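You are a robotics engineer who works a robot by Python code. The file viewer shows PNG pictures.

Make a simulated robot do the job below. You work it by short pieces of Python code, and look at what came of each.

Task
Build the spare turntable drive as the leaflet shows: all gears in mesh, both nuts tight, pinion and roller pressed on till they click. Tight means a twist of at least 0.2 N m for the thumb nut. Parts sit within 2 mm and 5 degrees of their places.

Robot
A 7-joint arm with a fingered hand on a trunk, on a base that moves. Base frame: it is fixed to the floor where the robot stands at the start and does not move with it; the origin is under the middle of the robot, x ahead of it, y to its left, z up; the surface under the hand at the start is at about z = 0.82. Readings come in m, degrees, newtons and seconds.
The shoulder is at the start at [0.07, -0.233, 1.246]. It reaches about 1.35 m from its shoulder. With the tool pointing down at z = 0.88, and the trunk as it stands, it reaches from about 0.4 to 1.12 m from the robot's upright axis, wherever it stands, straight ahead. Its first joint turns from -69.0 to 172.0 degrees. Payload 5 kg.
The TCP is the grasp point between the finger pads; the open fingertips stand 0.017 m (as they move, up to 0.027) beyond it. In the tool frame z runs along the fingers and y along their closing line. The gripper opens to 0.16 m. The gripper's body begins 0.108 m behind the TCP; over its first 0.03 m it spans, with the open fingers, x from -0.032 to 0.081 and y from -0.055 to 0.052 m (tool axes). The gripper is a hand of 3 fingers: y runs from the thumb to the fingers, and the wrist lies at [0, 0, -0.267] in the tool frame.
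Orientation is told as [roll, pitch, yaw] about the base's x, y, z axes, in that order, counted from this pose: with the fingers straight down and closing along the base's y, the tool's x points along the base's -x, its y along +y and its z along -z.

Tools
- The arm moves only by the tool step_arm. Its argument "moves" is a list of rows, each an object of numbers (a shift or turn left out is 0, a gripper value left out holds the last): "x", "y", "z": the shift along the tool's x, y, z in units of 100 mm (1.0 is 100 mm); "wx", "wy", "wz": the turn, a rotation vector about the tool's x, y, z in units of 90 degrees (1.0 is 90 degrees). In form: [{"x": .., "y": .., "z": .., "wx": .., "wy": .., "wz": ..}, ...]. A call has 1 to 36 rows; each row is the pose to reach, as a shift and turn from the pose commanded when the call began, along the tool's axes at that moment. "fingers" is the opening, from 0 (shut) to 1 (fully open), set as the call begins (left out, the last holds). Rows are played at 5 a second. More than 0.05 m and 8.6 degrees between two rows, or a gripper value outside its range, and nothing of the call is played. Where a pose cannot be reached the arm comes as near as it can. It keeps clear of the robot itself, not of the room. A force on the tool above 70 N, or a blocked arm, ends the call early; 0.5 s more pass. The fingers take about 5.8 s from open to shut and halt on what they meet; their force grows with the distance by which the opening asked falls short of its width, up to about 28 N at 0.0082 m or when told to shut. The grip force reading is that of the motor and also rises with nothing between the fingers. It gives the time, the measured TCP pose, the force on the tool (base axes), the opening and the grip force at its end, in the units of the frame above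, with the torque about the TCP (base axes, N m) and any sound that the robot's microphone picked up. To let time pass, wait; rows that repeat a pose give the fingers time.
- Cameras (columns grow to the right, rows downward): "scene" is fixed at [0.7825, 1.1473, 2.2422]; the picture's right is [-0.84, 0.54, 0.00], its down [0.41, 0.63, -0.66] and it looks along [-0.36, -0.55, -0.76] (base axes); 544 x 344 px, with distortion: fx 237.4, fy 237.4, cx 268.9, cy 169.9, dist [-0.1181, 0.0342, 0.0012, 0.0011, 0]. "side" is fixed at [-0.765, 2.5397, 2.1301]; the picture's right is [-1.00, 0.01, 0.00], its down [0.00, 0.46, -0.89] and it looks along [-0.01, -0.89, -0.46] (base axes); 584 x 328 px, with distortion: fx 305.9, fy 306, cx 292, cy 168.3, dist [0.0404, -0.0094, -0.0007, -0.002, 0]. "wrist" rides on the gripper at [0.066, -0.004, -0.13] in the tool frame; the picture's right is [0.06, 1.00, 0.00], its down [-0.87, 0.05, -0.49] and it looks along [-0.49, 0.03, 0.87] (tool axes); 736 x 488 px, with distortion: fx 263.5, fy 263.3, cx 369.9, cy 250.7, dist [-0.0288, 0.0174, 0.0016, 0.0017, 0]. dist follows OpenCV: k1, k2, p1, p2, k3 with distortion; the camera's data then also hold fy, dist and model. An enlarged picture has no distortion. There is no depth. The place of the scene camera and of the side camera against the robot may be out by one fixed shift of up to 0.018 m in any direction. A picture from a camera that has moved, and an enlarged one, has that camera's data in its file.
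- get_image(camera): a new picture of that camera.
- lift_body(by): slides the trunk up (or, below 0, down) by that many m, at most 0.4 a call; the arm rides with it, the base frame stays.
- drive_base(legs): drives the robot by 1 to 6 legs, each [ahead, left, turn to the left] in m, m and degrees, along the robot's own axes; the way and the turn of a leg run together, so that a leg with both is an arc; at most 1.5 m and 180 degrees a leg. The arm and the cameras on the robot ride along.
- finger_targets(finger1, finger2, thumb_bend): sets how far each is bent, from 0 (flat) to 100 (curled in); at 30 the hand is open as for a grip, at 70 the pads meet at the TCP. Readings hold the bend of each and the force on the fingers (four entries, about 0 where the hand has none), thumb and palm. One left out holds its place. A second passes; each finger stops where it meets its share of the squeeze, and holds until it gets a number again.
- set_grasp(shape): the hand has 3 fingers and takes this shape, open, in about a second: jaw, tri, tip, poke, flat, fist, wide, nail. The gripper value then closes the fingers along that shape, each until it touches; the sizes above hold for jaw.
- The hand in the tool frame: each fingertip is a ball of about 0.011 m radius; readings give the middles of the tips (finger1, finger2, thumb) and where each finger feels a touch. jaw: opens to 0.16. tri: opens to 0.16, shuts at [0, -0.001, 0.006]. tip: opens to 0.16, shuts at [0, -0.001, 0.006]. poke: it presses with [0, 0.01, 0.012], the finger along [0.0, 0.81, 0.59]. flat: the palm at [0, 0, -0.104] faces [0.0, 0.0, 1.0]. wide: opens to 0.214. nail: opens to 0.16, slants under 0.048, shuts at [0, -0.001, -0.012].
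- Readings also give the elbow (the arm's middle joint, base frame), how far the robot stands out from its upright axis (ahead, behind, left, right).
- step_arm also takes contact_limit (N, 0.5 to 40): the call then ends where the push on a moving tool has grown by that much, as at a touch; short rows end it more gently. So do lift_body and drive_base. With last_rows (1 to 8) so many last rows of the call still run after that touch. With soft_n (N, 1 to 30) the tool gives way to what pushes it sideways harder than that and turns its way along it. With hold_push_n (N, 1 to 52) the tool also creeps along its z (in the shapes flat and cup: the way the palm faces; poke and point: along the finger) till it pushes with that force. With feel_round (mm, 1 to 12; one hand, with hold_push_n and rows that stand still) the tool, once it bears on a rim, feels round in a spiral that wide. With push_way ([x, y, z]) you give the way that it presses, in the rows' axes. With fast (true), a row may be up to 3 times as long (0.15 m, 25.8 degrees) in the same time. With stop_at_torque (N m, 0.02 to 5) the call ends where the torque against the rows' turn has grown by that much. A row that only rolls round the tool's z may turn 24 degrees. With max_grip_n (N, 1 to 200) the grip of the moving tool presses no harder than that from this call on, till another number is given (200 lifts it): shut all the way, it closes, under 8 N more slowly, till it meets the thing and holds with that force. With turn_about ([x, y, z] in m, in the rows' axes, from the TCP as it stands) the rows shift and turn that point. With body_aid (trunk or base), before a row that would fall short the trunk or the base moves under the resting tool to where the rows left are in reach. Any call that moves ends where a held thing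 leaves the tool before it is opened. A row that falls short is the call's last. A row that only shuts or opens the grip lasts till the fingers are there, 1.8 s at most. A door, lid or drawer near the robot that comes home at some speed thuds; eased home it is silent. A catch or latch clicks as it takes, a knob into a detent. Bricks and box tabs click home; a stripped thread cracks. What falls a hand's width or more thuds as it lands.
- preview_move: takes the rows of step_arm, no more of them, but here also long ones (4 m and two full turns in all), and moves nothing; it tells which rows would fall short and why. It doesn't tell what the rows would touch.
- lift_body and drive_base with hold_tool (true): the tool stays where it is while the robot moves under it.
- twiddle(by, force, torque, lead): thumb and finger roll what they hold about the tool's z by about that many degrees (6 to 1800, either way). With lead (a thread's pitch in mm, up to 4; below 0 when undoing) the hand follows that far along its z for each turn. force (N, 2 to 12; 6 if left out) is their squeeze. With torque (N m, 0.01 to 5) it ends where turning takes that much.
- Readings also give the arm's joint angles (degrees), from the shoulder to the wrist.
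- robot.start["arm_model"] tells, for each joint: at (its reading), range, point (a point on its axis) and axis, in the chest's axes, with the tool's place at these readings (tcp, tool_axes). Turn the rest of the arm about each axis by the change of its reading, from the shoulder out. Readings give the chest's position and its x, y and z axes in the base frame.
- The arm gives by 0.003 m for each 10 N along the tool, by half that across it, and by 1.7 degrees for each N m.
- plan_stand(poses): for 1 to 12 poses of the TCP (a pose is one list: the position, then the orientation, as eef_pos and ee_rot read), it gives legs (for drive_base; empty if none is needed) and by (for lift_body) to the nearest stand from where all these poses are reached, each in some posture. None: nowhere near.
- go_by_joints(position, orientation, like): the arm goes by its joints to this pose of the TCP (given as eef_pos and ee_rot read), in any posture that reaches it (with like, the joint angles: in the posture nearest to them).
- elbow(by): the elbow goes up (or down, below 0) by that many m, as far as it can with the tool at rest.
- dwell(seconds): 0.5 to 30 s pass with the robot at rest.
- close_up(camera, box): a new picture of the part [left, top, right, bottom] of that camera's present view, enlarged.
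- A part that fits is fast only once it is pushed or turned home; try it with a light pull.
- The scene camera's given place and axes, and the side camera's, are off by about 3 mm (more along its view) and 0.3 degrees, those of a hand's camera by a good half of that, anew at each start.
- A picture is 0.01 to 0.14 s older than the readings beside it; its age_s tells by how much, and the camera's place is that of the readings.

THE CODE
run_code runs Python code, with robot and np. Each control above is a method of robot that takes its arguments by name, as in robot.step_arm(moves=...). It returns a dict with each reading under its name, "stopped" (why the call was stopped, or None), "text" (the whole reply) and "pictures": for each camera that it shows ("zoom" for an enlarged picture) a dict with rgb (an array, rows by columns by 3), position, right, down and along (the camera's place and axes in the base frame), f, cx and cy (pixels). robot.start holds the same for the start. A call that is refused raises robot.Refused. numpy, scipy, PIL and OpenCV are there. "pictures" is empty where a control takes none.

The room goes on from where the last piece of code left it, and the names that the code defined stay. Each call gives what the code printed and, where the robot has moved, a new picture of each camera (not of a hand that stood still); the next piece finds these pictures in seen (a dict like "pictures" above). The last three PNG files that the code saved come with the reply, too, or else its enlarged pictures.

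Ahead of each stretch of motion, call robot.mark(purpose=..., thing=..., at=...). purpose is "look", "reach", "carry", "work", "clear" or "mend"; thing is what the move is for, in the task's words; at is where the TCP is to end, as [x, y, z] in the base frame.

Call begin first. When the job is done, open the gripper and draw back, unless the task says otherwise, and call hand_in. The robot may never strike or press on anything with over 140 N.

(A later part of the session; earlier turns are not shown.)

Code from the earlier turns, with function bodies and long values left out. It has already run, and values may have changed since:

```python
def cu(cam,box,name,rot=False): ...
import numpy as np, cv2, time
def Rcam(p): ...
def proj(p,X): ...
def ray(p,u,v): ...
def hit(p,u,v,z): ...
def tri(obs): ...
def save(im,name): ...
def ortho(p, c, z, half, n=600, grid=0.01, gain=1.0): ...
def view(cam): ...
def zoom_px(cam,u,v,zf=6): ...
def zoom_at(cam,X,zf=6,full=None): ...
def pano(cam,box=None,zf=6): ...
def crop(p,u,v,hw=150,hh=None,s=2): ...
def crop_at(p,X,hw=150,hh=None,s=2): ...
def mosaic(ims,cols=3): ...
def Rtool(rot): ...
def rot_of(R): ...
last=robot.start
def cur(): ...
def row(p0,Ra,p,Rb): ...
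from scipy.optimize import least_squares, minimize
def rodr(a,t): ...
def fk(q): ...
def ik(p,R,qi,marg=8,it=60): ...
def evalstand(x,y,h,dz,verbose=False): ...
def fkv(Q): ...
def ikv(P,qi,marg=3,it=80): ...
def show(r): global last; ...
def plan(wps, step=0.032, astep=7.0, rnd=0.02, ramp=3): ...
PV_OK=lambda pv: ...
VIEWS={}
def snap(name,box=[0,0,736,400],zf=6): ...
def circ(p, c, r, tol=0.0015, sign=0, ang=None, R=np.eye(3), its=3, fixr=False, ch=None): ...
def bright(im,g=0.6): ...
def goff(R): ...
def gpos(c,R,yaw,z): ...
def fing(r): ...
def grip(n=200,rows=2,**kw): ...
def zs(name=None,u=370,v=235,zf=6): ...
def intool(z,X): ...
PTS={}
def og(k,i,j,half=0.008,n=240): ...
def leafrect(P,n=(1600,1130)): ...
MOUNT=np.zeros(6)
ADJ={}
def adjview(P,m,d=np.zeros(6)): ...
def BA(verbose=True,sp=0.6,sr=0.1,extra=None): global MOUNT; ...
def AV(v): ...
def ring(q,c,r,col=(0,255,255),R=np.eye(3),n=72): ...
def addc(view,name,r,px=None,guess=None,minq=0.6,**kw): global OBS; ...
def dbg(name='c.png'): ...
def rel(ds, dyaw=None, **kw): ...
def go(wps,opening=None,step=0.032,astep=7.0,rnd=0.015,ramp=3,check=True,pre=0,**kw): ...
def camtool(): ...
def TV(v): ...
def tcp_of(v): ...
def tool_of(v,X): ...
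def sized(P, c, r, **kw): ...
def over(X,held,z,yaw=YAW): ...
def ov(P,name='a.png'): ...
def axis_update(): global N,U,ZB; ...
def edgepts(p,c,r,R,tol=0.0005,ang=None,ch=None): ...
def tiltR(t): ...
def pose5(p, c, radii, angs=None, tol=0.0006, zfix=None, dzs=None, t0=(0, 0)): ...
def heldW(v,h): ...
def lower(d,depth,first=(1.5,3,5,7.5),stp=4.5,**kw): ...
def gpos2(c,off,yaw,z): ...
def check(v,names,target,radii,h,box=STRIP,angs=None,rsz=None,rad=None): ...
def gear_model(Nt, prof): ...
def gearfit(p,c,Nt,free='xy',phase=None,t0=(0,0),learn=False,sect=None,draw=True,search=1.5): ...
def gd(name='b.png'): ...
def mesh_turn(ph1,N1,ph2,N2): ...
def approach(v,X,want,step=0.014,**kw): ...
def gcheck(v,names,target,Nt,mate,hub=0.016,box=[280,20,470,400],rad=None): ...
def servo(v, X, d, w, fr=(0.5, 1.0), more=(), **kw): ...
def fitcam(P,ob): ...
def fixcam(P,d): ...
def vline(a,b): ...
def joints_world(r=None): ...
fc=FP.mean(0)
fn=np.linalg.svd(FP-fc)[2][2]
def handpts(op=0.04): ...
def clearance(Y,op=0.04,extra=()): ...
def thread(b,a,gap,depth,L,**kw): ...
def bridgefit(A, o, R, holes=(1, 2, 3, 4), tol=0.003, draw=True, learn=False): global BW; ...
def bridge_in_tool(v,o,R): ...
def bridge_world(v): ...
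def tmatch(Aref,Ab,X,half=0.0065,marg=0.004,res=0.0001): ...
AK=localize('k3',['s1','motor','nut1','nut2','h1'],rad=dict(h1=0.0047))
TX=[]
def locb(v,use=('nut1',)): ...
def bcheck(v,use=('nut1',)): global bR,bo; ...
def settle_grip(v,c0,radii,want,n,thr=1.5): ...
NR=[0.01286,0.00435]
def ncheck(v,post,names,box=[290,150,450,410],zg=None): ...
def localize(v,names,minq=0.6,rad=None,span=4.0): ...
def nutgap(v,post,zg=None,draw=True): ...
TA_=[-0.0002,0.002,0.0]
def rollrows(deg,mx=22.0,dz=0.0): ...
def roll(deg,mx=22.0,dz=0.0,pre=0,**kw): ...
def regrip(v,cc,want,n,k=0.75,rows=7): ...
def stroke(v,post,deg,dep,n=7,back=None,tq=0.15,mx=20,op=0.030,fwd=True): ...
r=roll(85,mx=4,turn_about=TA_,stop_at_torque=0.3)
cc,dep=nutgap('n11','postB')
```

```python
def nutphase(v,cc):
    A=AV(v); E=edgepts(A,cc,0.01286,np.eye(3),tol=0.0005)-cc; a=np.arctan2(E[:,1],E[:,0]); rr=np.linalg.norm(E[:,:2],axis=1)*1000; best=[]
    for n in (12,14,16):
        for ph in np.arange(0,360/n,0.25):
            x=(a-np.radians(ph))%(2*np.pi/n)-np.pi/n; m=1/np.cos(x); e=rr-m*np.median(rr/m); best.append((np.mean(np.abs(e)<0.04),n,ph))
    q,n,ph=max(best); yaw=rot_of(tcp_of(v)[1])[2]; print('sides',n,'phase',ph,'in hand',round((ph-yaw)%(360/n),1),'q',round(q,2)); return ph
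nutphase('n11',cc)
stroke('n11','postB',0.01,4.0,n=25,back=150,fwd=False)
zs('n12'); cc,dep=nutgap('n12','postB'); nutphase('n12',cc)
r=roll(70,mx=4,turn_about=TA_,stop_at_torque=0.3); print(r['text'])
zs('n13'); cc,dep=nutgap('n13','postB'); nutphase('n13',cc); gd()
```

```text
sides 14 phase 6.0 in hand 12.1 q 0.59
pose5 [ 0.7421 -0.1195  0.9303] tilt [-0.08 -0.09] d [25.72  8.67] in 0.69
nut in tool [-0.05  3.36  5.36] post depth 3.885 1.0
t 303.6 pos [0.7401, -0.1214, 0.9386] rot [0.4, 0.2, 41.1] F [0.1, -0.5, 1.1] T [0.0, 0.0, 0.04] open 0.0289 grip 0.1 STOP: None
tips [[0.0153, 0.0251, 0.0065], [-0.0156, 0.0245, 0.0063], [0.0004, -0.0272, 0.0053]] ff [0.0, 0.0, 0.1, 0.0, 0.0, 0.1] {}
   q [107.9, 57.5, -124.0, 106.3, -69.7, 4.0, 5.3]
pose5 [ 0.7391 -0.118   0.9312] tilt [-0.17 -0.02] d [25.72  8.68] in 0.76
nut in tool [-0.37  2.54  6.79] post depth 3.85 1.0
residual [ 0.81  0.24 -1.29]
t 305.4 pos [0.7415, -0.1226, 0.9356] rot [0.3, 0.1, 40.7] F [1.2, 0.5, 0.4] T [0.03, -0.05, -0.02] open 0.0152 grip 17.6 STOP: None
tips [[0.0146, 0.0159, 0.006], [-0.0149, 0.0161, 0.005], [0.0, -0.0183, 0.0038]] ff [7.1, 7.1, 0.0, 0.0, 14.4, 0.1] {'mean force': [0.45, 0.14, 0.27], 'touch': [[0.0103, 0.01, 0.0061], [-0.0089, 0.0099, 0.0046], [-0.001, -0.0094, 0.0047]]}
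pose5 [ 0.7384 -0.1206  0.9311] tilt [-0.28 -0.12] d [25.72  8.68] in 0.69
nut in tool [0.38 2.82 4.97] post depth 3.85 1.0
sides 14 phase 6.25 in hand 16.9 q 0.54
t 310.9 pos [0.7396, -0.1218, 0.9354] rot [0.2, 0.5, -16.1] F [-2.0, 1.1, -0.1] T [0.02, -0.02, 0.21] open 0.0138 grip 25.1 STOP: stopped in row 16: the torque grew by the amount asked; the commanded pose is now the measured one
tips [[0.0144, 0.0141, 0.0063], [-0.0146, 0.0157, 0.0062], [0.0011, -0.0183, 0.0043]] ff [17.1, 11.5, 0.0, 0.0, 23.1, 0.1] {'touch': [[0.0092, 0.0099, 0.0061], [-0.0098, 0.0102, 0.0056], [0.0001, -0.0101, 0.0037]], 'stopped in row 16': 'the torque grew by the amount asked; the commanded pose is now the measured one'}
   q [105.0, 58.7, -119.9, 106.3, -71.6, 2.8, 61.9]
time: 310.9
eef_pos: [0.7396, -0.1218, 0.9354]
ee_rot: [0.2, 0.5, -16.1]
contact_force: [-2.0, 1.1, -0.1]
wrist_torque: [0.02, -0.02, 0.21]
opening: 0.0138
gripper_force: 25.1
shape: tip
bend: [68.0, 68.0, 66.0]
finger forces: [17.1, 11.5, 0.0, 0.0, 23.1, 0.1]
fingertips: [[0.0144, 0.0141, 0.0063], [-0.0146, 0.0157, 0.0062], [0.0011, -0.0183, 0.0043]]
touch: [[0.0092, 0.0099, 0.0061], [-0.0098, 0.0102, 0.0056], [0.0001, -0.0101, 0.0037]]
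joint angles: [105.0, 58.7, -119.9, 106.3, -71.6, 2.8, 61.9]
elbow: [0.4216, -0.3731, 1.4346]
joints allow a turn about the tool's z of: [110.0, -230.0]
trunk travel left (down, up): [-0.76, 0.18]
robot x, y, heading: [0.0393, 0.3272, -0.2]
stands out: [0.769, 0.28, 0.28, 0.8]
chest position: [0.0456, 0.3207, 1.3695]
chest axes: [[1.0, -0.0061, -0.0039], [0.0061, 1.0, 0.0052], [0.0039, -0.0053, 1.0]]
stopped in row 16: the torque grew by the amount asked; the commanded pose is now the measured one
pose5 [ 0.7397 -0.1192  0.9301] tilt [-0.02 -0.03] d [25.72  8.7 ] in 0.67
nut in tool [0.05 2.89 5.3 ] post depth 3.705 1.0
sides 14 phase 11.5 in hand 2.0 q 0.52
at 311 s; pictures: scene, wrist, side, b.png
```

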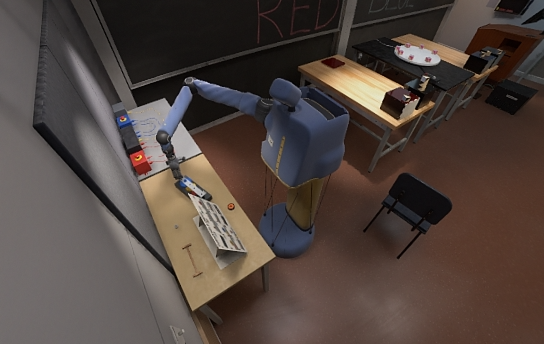

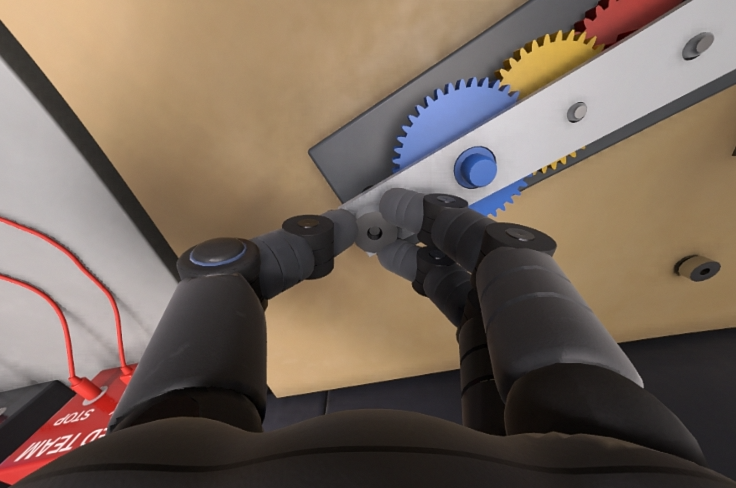

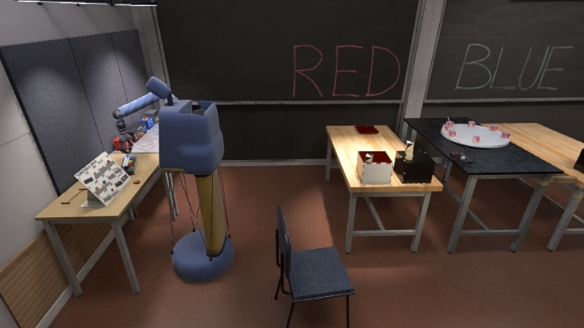

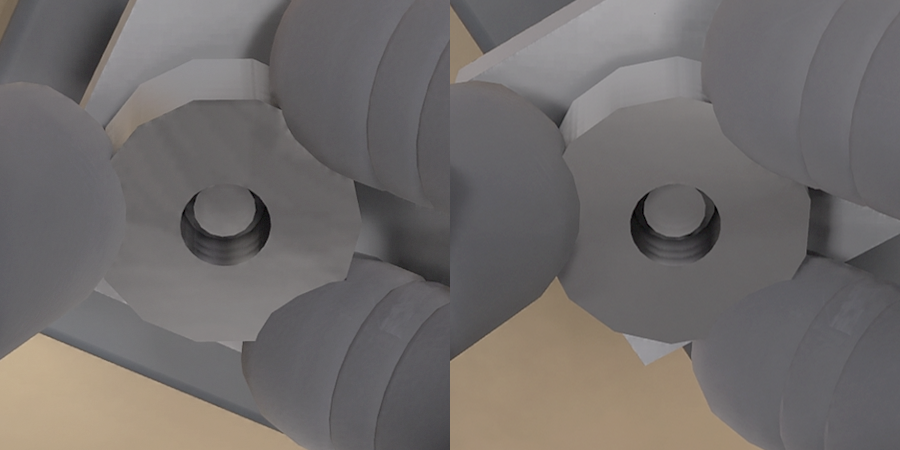

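```python
r=roll(12,mx=3,turn_about=TA_,stop_at_torque=0.22)
zs('n14'); cc,dep=nutgap('n14','postB'); nutphase('n14',cc); gd()
for yw in range(-180,180,15):
    print(yw,end=' '); clearance(np.array([[*gpos2(PTS['postA'],(0,0.002),yw,z_),0,0,yw] for z_ in (0.936,0.943)]),0.03)
```

```text
t 312.3 pos [0.7371, -0.1217, 0.9362] rot [0.2, 0.3, -23.1] F [-2.0, 0.3, -0.5] T [0.03, -0.01, 0.33] open 0.0138 grip 25.7 STOP: stopped in row 4: the torque grew by the amount asked; the commanded pose is now the measured one
tips [[0.0144, 0.0141, 0.0063], [-0.0152, 0.0174, 0.0063], [0.0011, -0.0183, 0.0043]] ff [19.4, 12.1, 0.1, 0.0, 25.2, 0.0] {'touch': [[0.009, 0.0097, 0.0061], [-0.0116, 0.0104, 0.0064], [0.0022, -0.0103, 0.0051]], 'stopped in row 4': 'the torque grew by the amount asked; the commanded pose is now the measured one'}
   q [104.3, 59.0, -118.8, 106.4, -72.1, 2.5, 68.8]
pose5 [ 0.7387 -0.119   0.9308] tilt [-0.24  0.01] d [25.72  8.72] in 0.65
nut in tool [-0.43  3.15  5.66] post depth 3.68 1.0
sides 14 phase 9.5 in hand 7.0 q 0.57
-180 leaflet clearance (np.float64(0.005), 0, array([ 0.   , -0.064, -0.042,  0.017])) wall 0.253
-165 leaflet clearance (np.float64(0.015), 0, array([ 0.   , -0.045, -0.012,  0.017])) wall 0.256
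-150 leaflet clearance (np.float64(0.005), 0, array([ 0.09 ,  0.   , -0.15 ,  0.022])) wall 0.266
-135 leaflet clearance (np.float64(0.001), 0, array([ 0.09 ,  0.   , -0.15 ,  0.022])) wall 0.28
-120 leaflet clearance (np.float64(0.017), 0, array([ 0.09 ,  0.   , -0.15 ,  0.022])) wall 0.287
-105 leaflet clearance (np.float64(0.033), 0, array([ 0.066,  0.   , -0.13 ,  0.02 ])) wall 0.285
-90 leaflet clearance (np.float64(0.041), 1, array([ 0.015 ,  0.0545, -0.07  ,  0.016 ])) wall 0.287
-75 leaflet clearance (np.float64(0.028), 0, array([ 0.015 ,  0.0545, -0.07  ,  0.016 ])) wall 0.285
-60 leaflet clearance (np.float64(0.016), 1, array([ 0.015,  0.064, -0.042,  0.016])) wall 0.287
-45 leaflet clearance (np.float64(0.002), 1, array([ 0.015,  0.064, -0.042,  0.016])) wall 0.294
-30 leaflet clearance (np.float64(-0.004), 0, array([ 0.015,  0.064, -0.042,  0.016])) wall 0.296
-15 leaflet clearance (np.float64(0.0), 1, array([-0.015,  0.064, -0.042,  0.016])) wall 0.295
0 leaflet clearance (np.float64(-0.003), 0, array([-0.015,  0.064, -0.042,  0.016])) wall 0.295
15 leaflet clearance (np.float64(0.008), 0, array([-0.015,  0.064, -0.042,  0.016])) wall 0.294
30 leaflet clearance (np.float64(0.015), 0, array([-0.015,  0.045, -0.012,  0.016])) wall 0.294
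45 leaflet clearance (np.float64(0.023), 0, array([-0.015,  0.045, -0.012,  0.016])) wall 0.293
60 leaflet clearance (np.float64(0.032), 0, array([-0.015,  0.026,  0.006,  0.016])) wall 0.29
75 leaflet clearance (np.float64(0.038), 0, array([-0.015,  0.026,  0.006,  0.016])) wall 0.284
90 leaflet clearance (np.float64(0.044), 0, array([-0.015,  0.026,  0.006,  0.016])) wall 0.282
105 leaflet clearance (np.float64(0.039), 0, array([ 0.   , -0.03 , -0.13 ,  0.036])) wall 0.284
120 leaflet clearance (np.float64(0.027), 1, array([ 0.    , -0.0545, -0.07  ,  0.017 ])) wall 0.29
135 leaflet clearance (np.float64(0.013), 1, array([ 0.   , -0.064, -0.042,  0.017])) wall 0.278
150 leaflet clearance (np.float64(-0.001), 1, array([ 0.   , -0.064, -0.042,  0.017])) wall 0.264
165 leaflet clearance (np.float64(-0.006), 0, array([ 0.   , -0.064, -0.042,  0.017])) wall 0.255
at 312 s; pictures: scene, wrist, side, b.png
```

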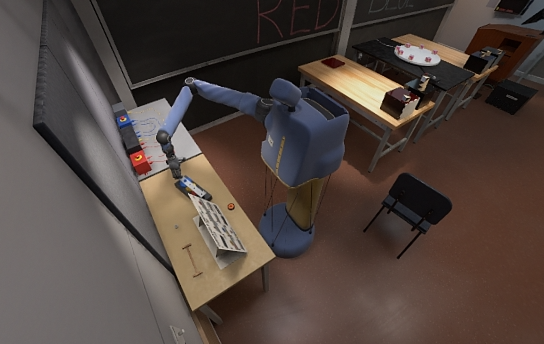

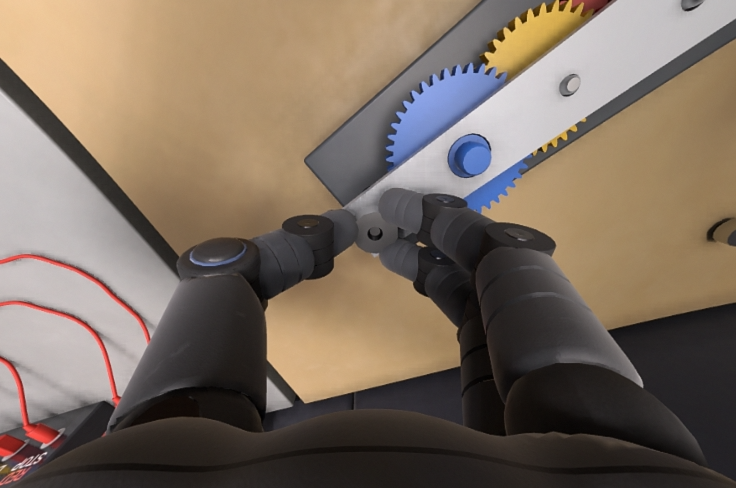

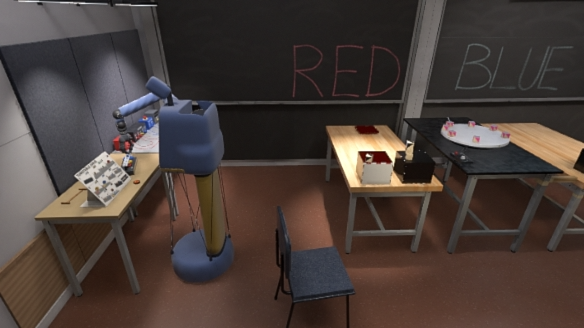

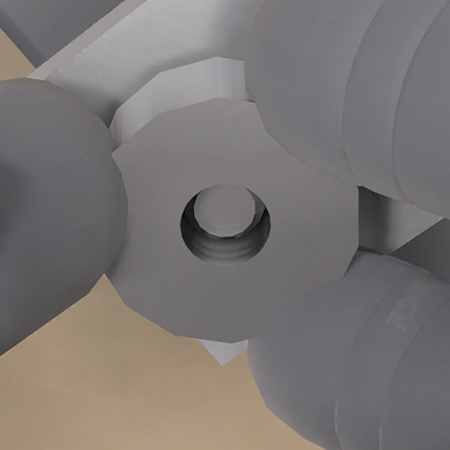

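```python
p,_=cur()
robot.mark(purpose='clear',thing='thumb nut',at=[p[0],p[1],0.97])
r=rel([[0,0,0]],opening=0.04)
g=gpos2(PTS['nut2'],(0.0004,0.0032),40,0.8392)
p,_=cur()
wps=[([p[0],p[1],0.978],-20),([g[0]-0.015,g[1]-0.07,0.95],35),([g[0],g[1],0.91],40),([g[0],g[1],0.87],40)]
rows,Y=plan(wps,ramp=4); assert clearance(Y,0.04)>0.015
robot.mark(purpose='reach',thing='thumb nut',at=g.tolist())
r=go(wps,ramp=4)
z=zs('o1',v=215); save(bright(z['rgb'],0.5),'a.png')
A=AV('o1'); c_,rr,q_=circ(A,PTS['nut2'],0.0043,tol=0.003,its=5); print(c_,rr,q_); cc,nn=pose5(A,c_,NR); print(tool_of('o1',cc))
# the leaflet's right edge
def onleaf(A,u,v): d=ray(A,u,v); return A['position']+d*((fc-A['position'])@fn)/(d@fn)
ims=[]
for v in ('w1','w5'):
    A=AV(v)
    for zz in (0.87,0.98):
        X=np.array([fc[0]-((0.193-fc[1])*fn[1]+(zz-fc[2])*fn[2])/fn[0],0.193,zz]); q=crop_at(A,X,120,120,1.5); q['rgb']=bright(q['rgb'])
        for yy in (0.185,0.19,0.195,0.2):
            u,w_=proj(q,[X[0],yy,zz]); cv2.circle(q['rgb'],(int(u),int(w_)),2,(255,0,0) if yy==0.185 else (0,255,255),-1)
        ims.append(q['rgb'])
save(mosaic(ims,4),'b.png')
```

```text
t 313.5 pos [0.7376, -0.1214, 0.9361] rot [0.2, 0.3, -23.8] F [0.4, 0.3, 0.4] T [0.04, -0.01, -0.01] open 0.0423 grip 0.2 STOP: None
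tips [[0.0149, 0.0324, 0.0058], [-0.0141, 0.0313, 0.006], [0.0, -0.0322, 0.0055]] ff [0.2, 0.0, 0.0, 0.0, 0.1, 0.0] {'mean force': [-1.53, 0.73, -0.01]}
leaflet clearance (np.float64(0.085), 14, array([ 0.09 ,  0.   , -0.15 ,  0.022])) wall 0.048
t 317.7 pos [0.9067, 0.2021, 0.8694] rot [-0.1, -0.1, 40.2] F [-0.2, -0.7, -0.4] T [0.0, 0.0, 0.0] open 0.0418 grip 0.1 STOP: None
tips [[0.0154, 0.0313, 0.0056], [-0.0141, 0.0313, 0.006], [0.0, -0.0322, 0.0055]] ff [0.0, 0.1, 0.0, 0.0, 0.0, 0.0] {}
[0.904  0.2022 0.8334] 0.004328526391710706 1.0
pose5 [0.9042 0.2024 0.8328] tilt [-0.18  0.22] d [25.72  8.7 ] in 0.84
[0.0009 0.003  0.0367]
at 318 s; pictures: scene, wrist, side, a.png, b.png
```

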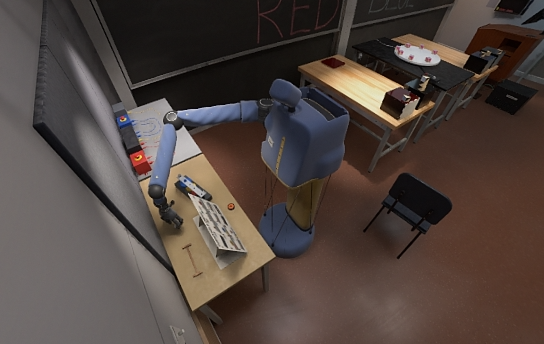

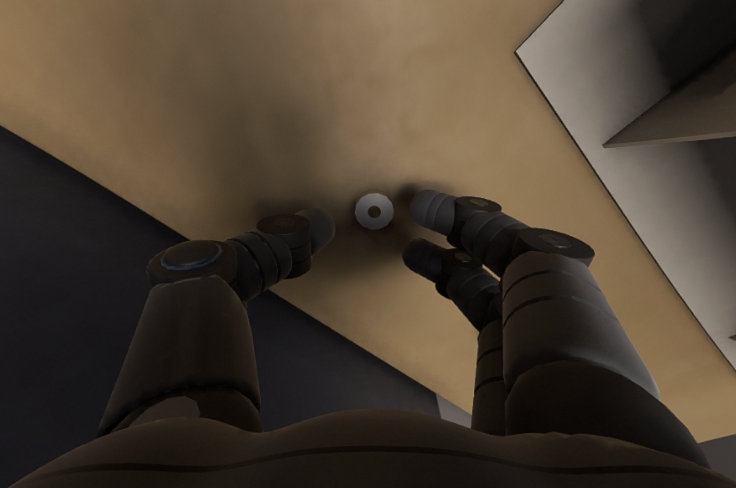

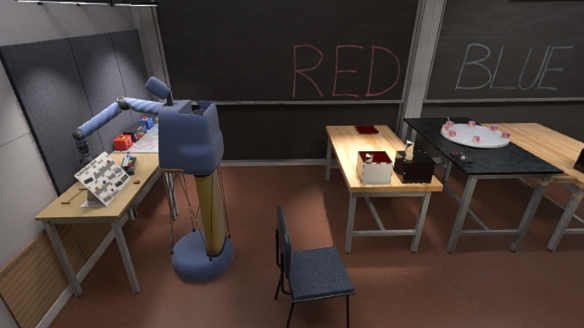

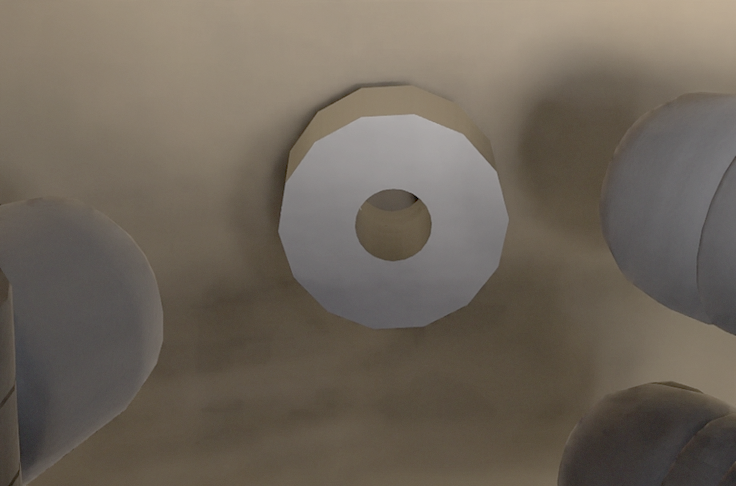

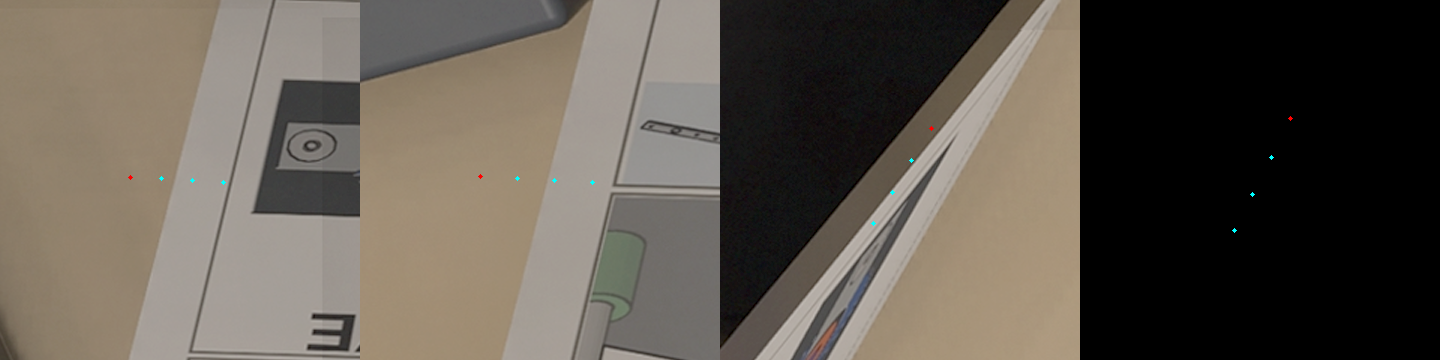

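```python
r=approach('o1',c_,[0.5,3.2,5.8],step=0.015)
held=settle_grip('o2',c_,NR,[0.5,3.2,5.8],8)
assert last['gripper_force']>4 and all(t is not None for t in last['touch'])
p,_=cur(); yw=132; t=over(PTS['postA'],held,0.957,yw)
wps=[(p+[0,-0.005,0.06],None),([0.84,0.09,0.965],80),([0.72,0.075,0.985],115),([t[0]+0.002,t[1]-0.004,0.98],yw),(t,yw)]
rows,Y=plan(wps,ramp=4,rnd=0.012); assert clearance(Y,0.016)>0.013
robot.mark(purpose='carry',thing='thumb nut',at=[t[0],t[1],0.942])
r=go(wps,ramp=4,rnd=0.012)
P=snap('o3',[250,20,520,410]); save(bright(cv2.resize(P['rgb'],None,fx=0.35,fy=0.35,interpolation=cv2.INTER_AREA)),'a.png')
def locA(v):
    # camera pose from the MOTOR label and the first shaft
    P=VIEWS[v]; A=localize(v,['s1'])
    ob=[(PTS['s1'],proj(A,circ(A,PTS['s1'],0.0028,tol=0.0005,fixr=True)[0]),1.0)]
    for X,X2 in TX:
        Y_,mx=tmatch(AK,A,X)
        if mx>0.85: ob.append((X2,proj(A,Y_),0.7))
    f=least_squares(lambda d:np.r_[d/np.array([1.2,1.2,1.2,.07,.07,.07]),np.concatenate([(proj(adjview(P,MOUNT,d),X)-uv)/s for X,uv,s in ob])],ADJ[v]); ADJ[v]=f.x
    print('adj',f.x.round(2),f.fun[6:].round(1)); return AV(v)
A=locA('o3')
c_,rr,q_=circ(A,heldW('o3',held),0.00435,tol=0.0015,its=4); cc,nn=pose5(A,c_,NR); bot=cc-nn*0.016; print(tool_of('o3',cc),PTS['postA']-cc,PTS['postA']-bot)
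```

```text
shift [ -0.3057  -0.667  -30.2044]
t 319.1 pos [0.906, 0.2007, 0.8384] rot [-0.1, -0.1, 40.2] F [0.9, -1.5, 0.0] T [0.0, 0.04, -0.03] open 0.0418 grip 0.1 STOP: None
tips [[0.0154, 0.0313, 0.0056], [-0.0141, 0.0313, 0.006], [0.0, -0.0322, 0.0055]] ff [0.1, 0.0, 0.1, 0.1, 0.0, 0.0] {}
pose5 [0.9047 0.2039 0.8321] tilt [-0.27  0.17] d [25.72  8.7 ] in 0.84
[-0.0002  0.0038  0.0061]
residual [ 0.1724  0.9406 -0.2932]
t 321.8 pos [0.9062, 0.2008, 0.8383] rot [-0.1, -0.1, 40.2] F [0.2, -0.6, 0.6] T [0.01, -0.02, -0.01] open 0.0151 grip 6.7 STOP: None
tips [[0.0157, 0.0182, 0.0061], [-0.0147, 0.0184, 0.0057], [-0.0004, -0.0182, 0.0048]] ff [2.1, 2.9, 0.0, 0.1, 5.6, 0.1] {'mean force': [0.02, 0.03, 0.0], 'touch': [[0.0081, 0.0103, 0.0061], [-0.0093, 0.012, 0.006], [0.0, -0.0074, 0.0049]]}
pose5 [0.9044 0.204  0.832 ] tilt [-0.61 -0.16] d [25.72  8.71] in 0.77
[0.0001 0.0041 0.0061]
leaflet clearance (np.float64(0.014), 17, array([ 0.    , -0.0598, -0.042 ,  0.017 ])) wall 0.05
t 326.0 pos [0.6647, 0.1193, 0.96] rot [0.1, -0.4, 131.8] F [0.0, -0.8, 0.0] T [0.0, 0.01, -0.01] open 0.0142 grip 7.9 STOP: None
tips [[0.0157, 0.0182, 0.0061], [-0.0147, 0.0184, 0.0057], [-0.0004, -0.0182, 0.0048]] ff [2.5, 3.8, 0.0, 0.0, 6.6, 0.1] {'touch': [[0.0087, 0.0125, 0.0061], [-0.0086, 0.0113, 0.0072], [0.0002, -0.0074, 0.0049]]}
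   s1 [ 0. -0.] 1.0
 adj [-0.74  0.3   0.05  0.    0.01 -0.  ] tcp [0.6645 0.1193 0.9596] [  0.11  -0.36 131.85]
adj [-0.83  0.19 -0.53 -0.01  0.    0.  ] [-0.   0.2  0.  -0.1  0.1 -0.1]
pose5 [0.6612 0.1163 0.9527] tilt [ 0.34 -0.27] d [25.72  8.68] in 0.75
[0.0001 0.0043 0.0064] [-0.0008  0.0009 -0.0249] [-0.0009  0.0008 -0.0089]
at 326 s; pictures: scene, wrist, side, a.png
```

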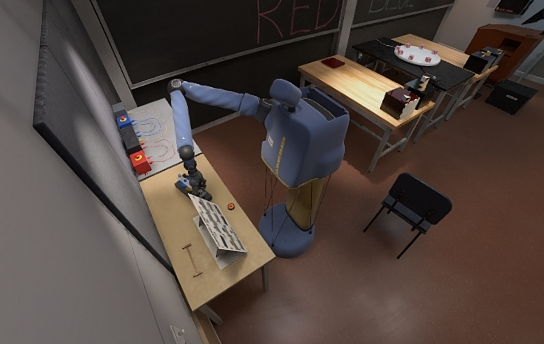

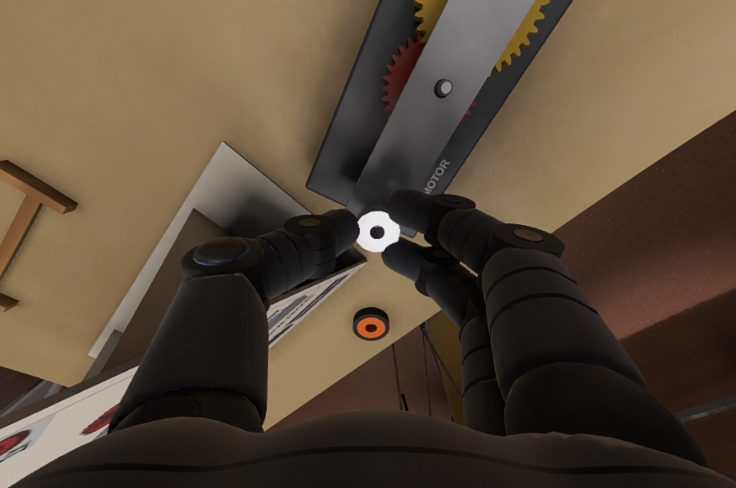

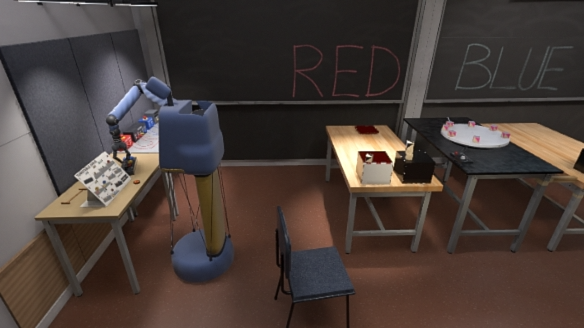

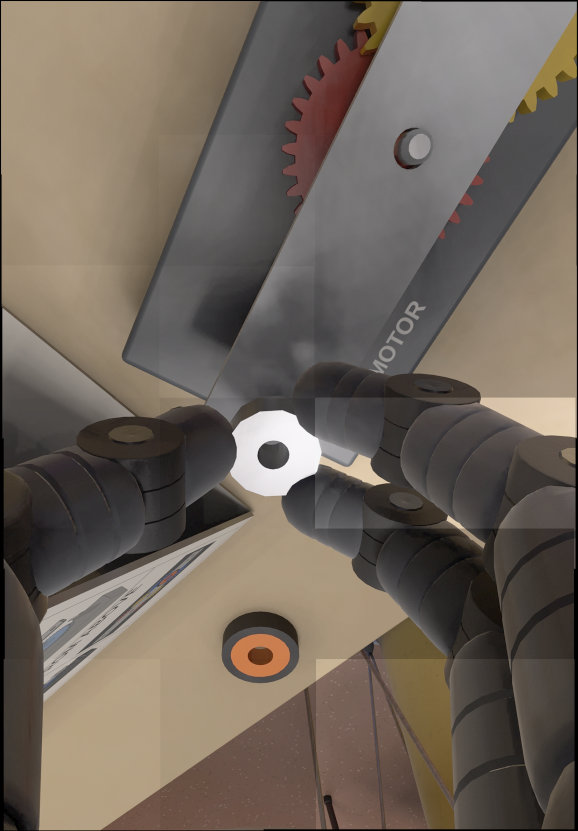

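```python
r=rel([[-0.7,0.6,-z] for z in (2.5,5,7,8.5,10,11.5,13,14.2,15.2,16,16.8,17.5,18.2)],contact_limit=3.5)
zs('o4'); cc,dep=nutgap('o4','postA',draw=True)
if 8<dep<9.6:
    robot.mark(purpose='work',thing='thumb nut',at=[0.6604,0.1171,0.937])
    TA_=[-0.0003,float(tool_of('o4',cc)[1]-0.0009),0.0]
    r=roll(118,mx=18,dz=0.4,turn_about=TA_,stop_at_torque=0.15)
    zs('o5'); cc,dep=nutgap('o5','postA')
gd()
z2_=zoom_at('scene',cur()[0]+[0,0.03,0.05],6); z=zoom_at('side',cur()[0]+[0,0.03,0.05],6); save(bright(mosaic([z['rgb'],z2_['rgb']],2),0.5),'a.png')
```

```text
t 328.9 pos [0.6633, 0.1199, 0.9432] rot [-0.1, 0.0, 131.8] F [3.1, -0.2, -1.4] T [0.01, 0.03, 0.01] open 0.0133 grip 7.8 STOP: stopped in row 12: the force on the tool changed by as much as was asked; the commanded pose now lies on the row's line, as far along as the tool got
tips [[0.0157, 0.0182, 0.0061], [-0.0148, 0.017, 0.0057], [-0.0004, -0.0182, 0.0048]] ff [2.8, 3.5, 0.0, 0.0, 7.5, 0.0] {'touch': [[0.0089, 0.0111, 0.0063], [-0.0092, 0.0115, 0.0059], [0.0003, -0.0089, 0.0054]], 'stopped in row 12': "the force on the tool changed by as much as was asked; the commanded pose now lies on the row's line, as far along as the tool got"}
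pose5 [0.6609 0.118  0.9367] tilt [0.02 0.02] d [25.72  8.68] in 0.73
nut in tool [0.4  3.79 6.64] post depth 8.81 1.0
t 330.9 pos [0.6626, 0.1147, 0.9427] rot [-0.1, 0.1, 14.0] F [2.6, -0.7, -1.4] T [0.01, 0.0, 0.03] open 0.0153 grip 7.8 STOP: None
tips [[0.0157, 0.0182, 0.0061], [-0.0148, 0.017, 0.0057], [-0.0002, -0.0176, 0.0037]] ff [2.3, 4.6, 0.0, 0.1, 7.2, 0.1] {'touch': [[0.0086, 0.0107, 0.0064], [-0.009, 0.0109, 0.0059], [0.0001, -0.0088, 0.0041]]}
   q [105.5, 41.5, -119.7, 122.6, -67.7, -0.6, 63.8]
pose5 [0.6592 0.1183 0.9352] tilt [-0.36  0.27] d [25.72  8.71] in 0.7
nut in tool [0.22 3.72 6.26] post depth 8.524999999999999 1.0
at 331 s; pictures: scene, wrist, side, b.png, a.png
```

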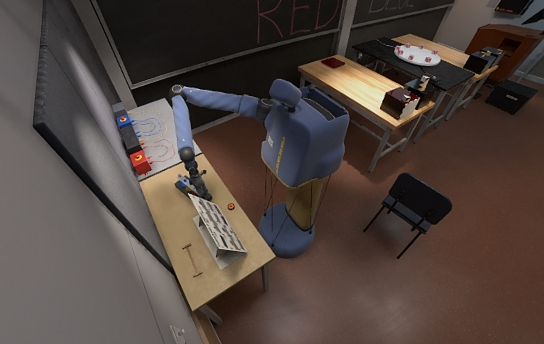

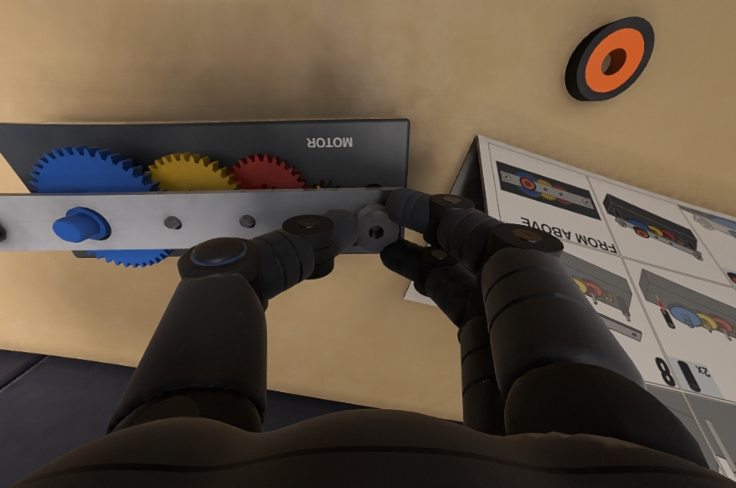

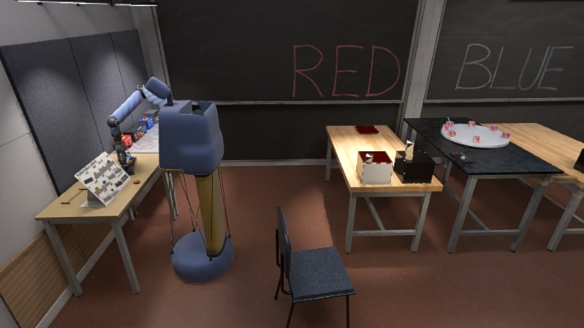

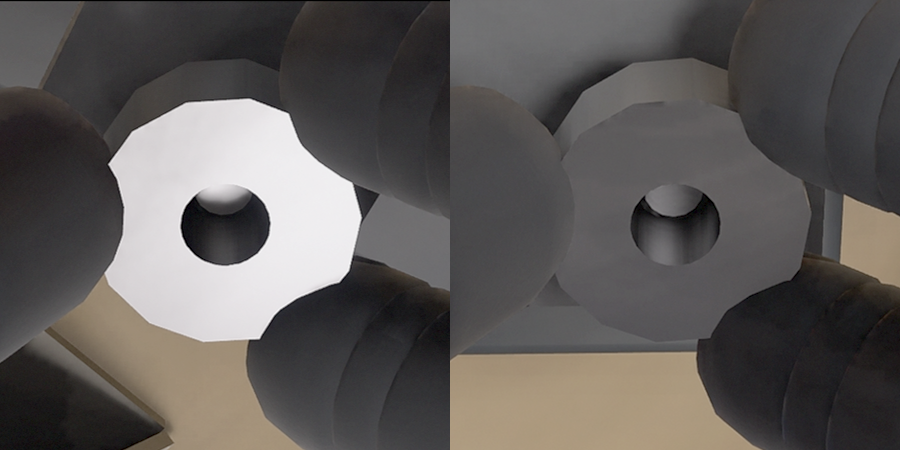

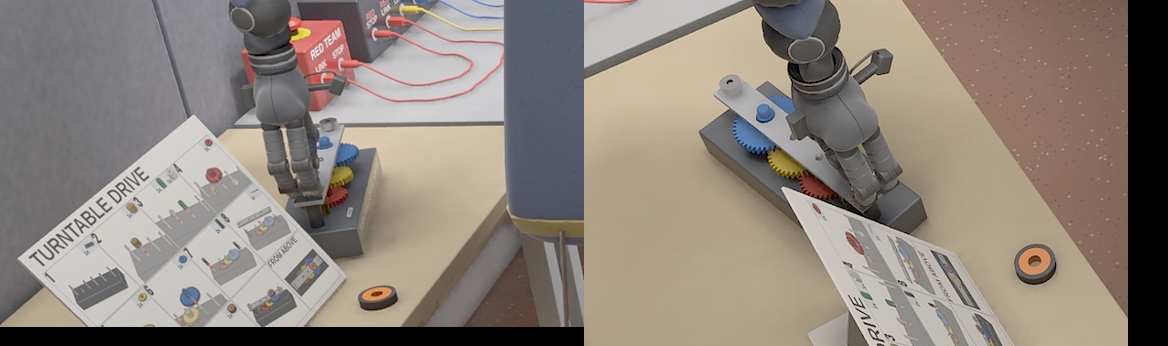

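```python
TA_=[-0.0003,0.0026,0.0]
def quiet(f,*a,**k):
    import io,contextlib
    b=io.StringIO()
    with contextlib.redirect_stdout(b): r=f(*a,**k)
    return r
def ok(r):
    assert r['stopped'] is None and 'leant' not in r['text'] and 'heard' not in r['text'], r['text']
def strokeA(dep,n=7,deg=None,fwd=True):
    global cc
    zt=tool_of('o5',cc)[2]*1000; back=135-last['ee_rot'][2]; deg=deg or 121; lead=1.25*deg/360
    want=max(4.2,5.5-max(0,dep-3.9-lead))
    ok(quiet(roll,-back,mx=22,dz=float(np.clip((zt-want)*0.8,-1,2)) if abs(zt-want)>0.4 else 0,pre=1,opening=0.028,turn_about=TA_))
    zs('o5a'); c1,_=quiet(nutgap,'o5a','postA',draw=False); tt=tool_of('o5a',c1); d=tcp_of('o5a')[1]@(tt-np.array([0.3,3.4,want])/1000)*1000
    if 2.0<np.linalg.norm(d)<5: r=quiet(rel,[d*0.6]*6,opening=0.0,max_grip_n=n)
    else: r=quiet(grip,n,1 if n<10 else 2)
    ok(r); g_=r['gripper_force']
    if not fwd: print('nut',(tt*1000).round(1),'grip',g_); return dep
    r=quiet(roll,deg,mx=20,dz=lead,turn_about=TA_,stop_at_torque=0.15)
    zs('o5'); cc,d2=quiet(nutgap,'o5','postA',draw=False)
    print('t',r['time'],'nut before',(tt*1000).round(1),'grip',g_,'after',(tool_of('o5',cc)*1000).round(1),'depth',round(d2,2),'F',r['contact_force'],'Tz',r['wrist_torque'][2],'rot',r['ee_rot'],'j5',r['joint angles'][4])
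    ok(r); return d2
for i in range(4):
    d2=strokeA(dep); assert 0.2<dep-d2<0.65; dep=d2
nutgap('o5','postA'); gd()
```

```text
t 337.3 nut before [-0.   3.2  5.3] grip 7.4 after [-0.1  3.2  5.6] depth 8.14 F [-3.5, -0.8, 0.5] Tz 0.06 rot [0.0, 0.2, 13.7] j5 -68.4
t 343.5 nut before [0.3 2.8 4.7] grip 6.5 after [0.3 3.3 3.9] depth 7.81 F [-1.3, -3.3, 0.2] Tz 0.05 rot [-0.1, 0.0, 14.1] j5 -68.0
t 349.6 nut before [0.1 3.7 4.4] grip 5.6 after [-0.1  3.6  4.5] depth 7.33 F [0.5, -2.1, 0.3] Tz 0.05 rot [0.0, 0.1, 13.8] j5 -67.9
t 355.8 nut before [1.2 3.5 4. ] grip 5.6 after [0.7 3.2 4.2] depth 6.89 F [1.3, 1.8, 0.7] Tz 0.03 rot [-0.1, 0.0, 13.9] j5 -67.8
pose5 [0.6604 0.1184 0.9336] tilt [-0.29 -0.03] d [25.72  8.7 ] in 0.75
nut in tool [0.72 3.16 4.23] post depth 6.89 1.0
at 356 s; pictures: scene, wrist, side, b.png
```

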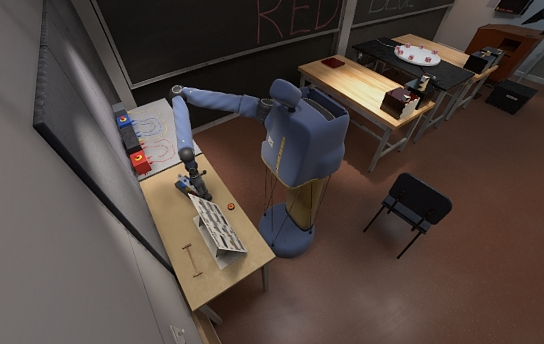

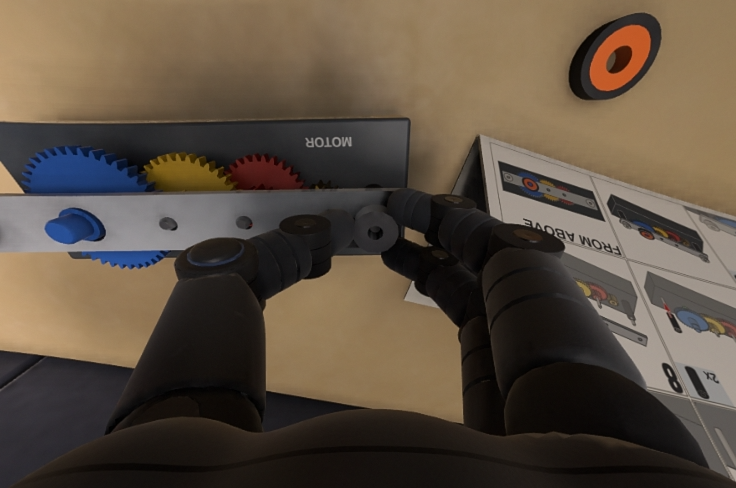

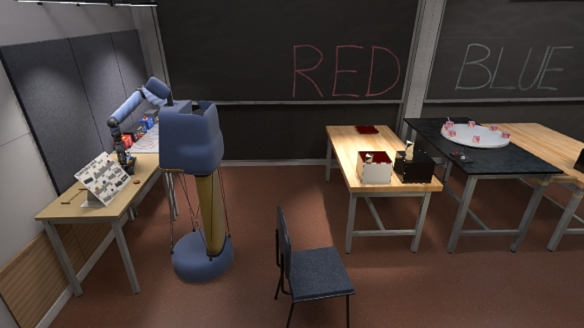

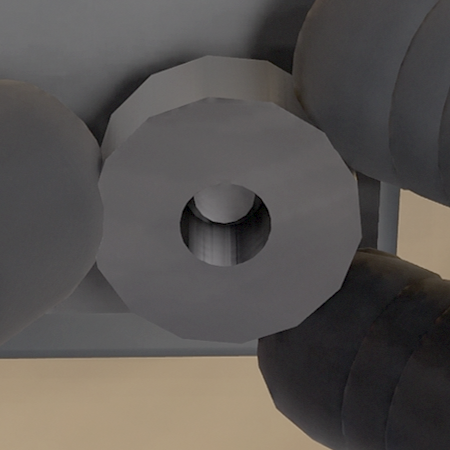

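```python
while dep>4.3:
    d2=strokeA(dep); assert 0.2<dep-d2<0.65; dep=d2
cc,dep=nutgap('o5','postA'); nutphase('o5',cc); gd()
```

```text
t 361.7 nut before [0.2 4.3 4.2] grip 6.7 after [0.6 3.2 4.2] depth 6.49 F [-2.5, -0.3, -0.7] Tz 0.03 rot [0.0, 0.1, 14.4] j5 -67.7
t 367.6 nut before [-0.6  3.1  4.6] grip 7.1 after [-0.6  3.5  4.3] depth 6.06 F [-0.8, -3.0, -0.2] Tz 0.0 rot [0.2, 0.2, 13.8] j5 -68.3
t 373.8 nut before [0.2 3.2 4.7] grip 7.1 after [0.4 2.9 4.3] depth 5.66 F [0.0, -2.9, -0.3] Tz 0.01 rot [0.2, 0.0, 14.0] j5 -67.9
t 379.8 nut before [0.6 4.1 4.2] grip 7.4 after [0.5 3.2 4.5] depth 5.21 F [0.9, 0.3, 0.5] Tz 0.03 rot [0.0, 0.1, 14.1] j5 -68.0
t 386.0 nut before [1.9 2.1 3.9] grip 7.3 after [3.4 4.2 5. ] depth 4.81 F [5.7, -4.7, 0.2] Tz 0.04 rot [-0.1, -0.1, 14.0] j5 -67.9
t 393.8 nut before [0.2 5.1 4.8] grip 6.5 after [1.5 4.  5.4] depth 4.42 F [-1.9, -7.6, 1.6] Tz 0.08 rot [-0.5, 0.1, 14.0] j5 -68.6
t 400.1 nut before [1.4 2.1 3.9] grip 7.2 after [0.3 4.4 4.7] depth 4.27 F [-0.7, 1.3, 0.4] Tz 0.09 rot [0.8, 0.1, 96.5] j5 -64.7
Traceback (most recent call last):
  File "code109", line 3, in <module>
    d2=strokeA(dep); assert 0.2<dep-d2<0.65; dep=d2
  File "code108", line 23, in strokeA
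    ok(r); return d2
    ~~^^^
  File "code108", line 9, in ok
    assert r['stopped'] is None and 'leant' not in r['text'] and 'heard' not in r['text'], r['text']
           ^^^^^^^^^^^^^^^^^^^^^^^^^^^^^^^^^^^^^^^^^^^^^^^^^^^^^^^^^^^^^^^^^^^^^^^^^^^^^^
AssertionError: time: 400.1
eef_pos: [0.6659, 0.1174, 0.9359]
ee_rot: [0.8, 0.1, 96.5]
contact_force: [-0.7, 1.3, 0.4]
wrist_torque: [0.03, 0.14, 0.09]
opening: 0.0206
gripper_force: 6.7
shape: tip
bend: [63.0, 62.0, 67.0]
finger forces: [0.0, 8.1, 0.1, 0.0, 6.2, 0.1]
fingertips: [[0.0149, 0.0262, 0.0052], [-0.0146, 0.0258, 0.0083], [0.0005, -0.0177, 0.0046]]
touch: [-, [-0.0126, 0.0253, 0.0196], [0.0017, -0.0088, 0.0046]]
joint angles: [107.7, 39.6, -123.7, 121.7, -64.7, 0.8, -18.7]
elbow: [0.5436, -0.2437, 1.4844]
joints allow a turn about the tool's z of: [190.0, -150.0]
trunk travel left (down, up): [-0.758, 0.182]
robot x, y, heading: [0.0393, 0.3272, -0.2]
stands out: [0.702, 0.28, 0.28, 0.668]
chest position: [0.0452, 0.3228, 1.3672]
chest axes: [[1.0, -0.0061, -0.0043], [0.0061, 1.0, 0.0037], [0.0043, -0.0038, 1.0]]
stopped in row 3: the held thing left the tool; the commanded pose is now the measured one
at 400 s; pictures: scene, wrist, side, 1471_zoom.png, 1473_zoom.png, 1476_zoom.png
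```

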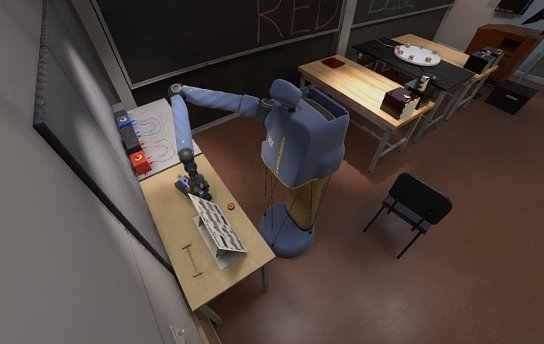

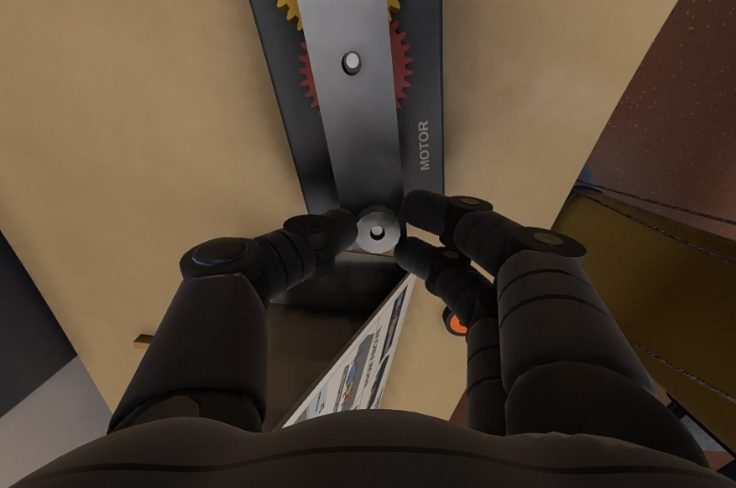

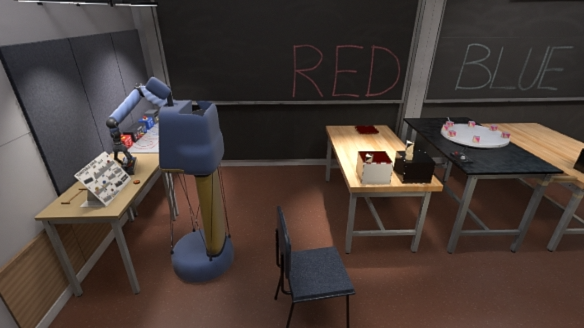

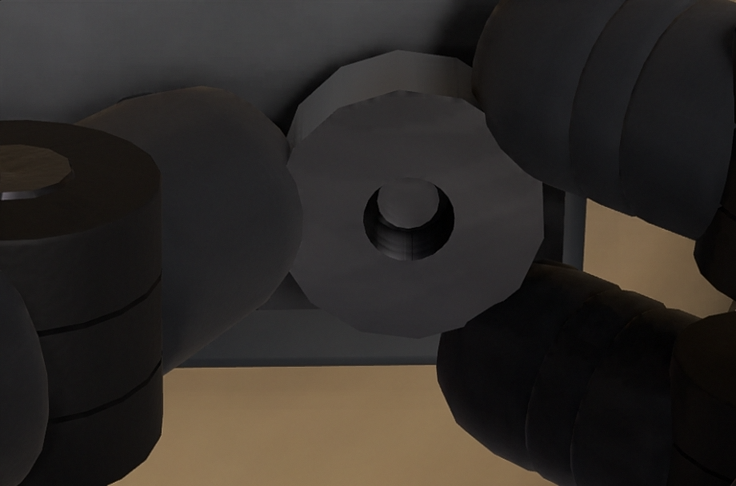

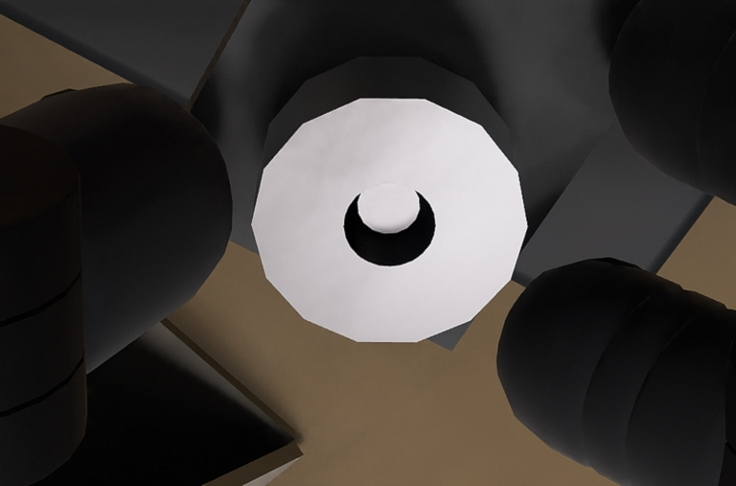

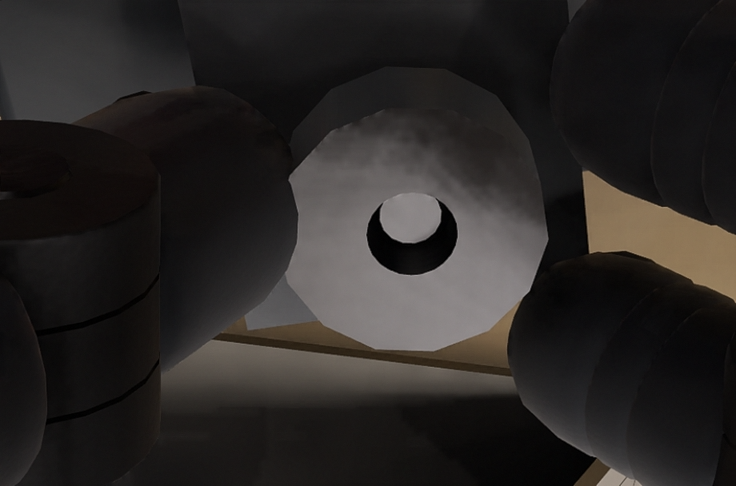

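```python
robot.mark(purpose='mend',thing='thumb nut',at=[0.6645,0.1175,0.9375])
cc,dep=nutgap('o5','postA',draw=False)
p,R=cur(); d=tcp_of('o5')[1]@(tool_of('o5',cc)-np.array([0.3,3.4,5.9])/1000)
r=show(robot.step_arm(moves=[row(p,R,p+d,Rtool([0.1,0,97]))]*3,fingers=0.03/0.16)); fing(r)
zs('o5'); cc,dep=nutgap('o5','postA'); gd()
```

```text
pose5 [0.661  0.1152 0.9318] tilt [-0.01 -0.06] d [25.72  8.68] in 0.74
nut in tool [0.26 4.38 4.73] post depth 4.27 1.0
t 402.0 pos [0.6647, 0.1162, 0.9377] rot [-0.3, 0.4, 96.9] F [0.6, 1.0, -0.6] T [0.04, 0.01, -0.01] open 0.0306 grip 0.1 STOP: None
tips [[0.0149, 0.028, 0.0063], [-0.0144, 0.0293, 0.0078], [-0.0008, -0.0257, 0.0055]] ff [0.1, 0.0, 0.0, 0.0, 0.0, 0.0] {'mean force': [0.21, 0.49, -0.1]}
pose5 [0.6605 0.1153 0.932 ] tilt [ 0.03 -0.01] d [25.72  8.68] in 0.79
nut in tool [-0.09  4.15  6.51] post depth 4.25 1.0
at 402 s; pictures: scene, wrist, side, b.png
```

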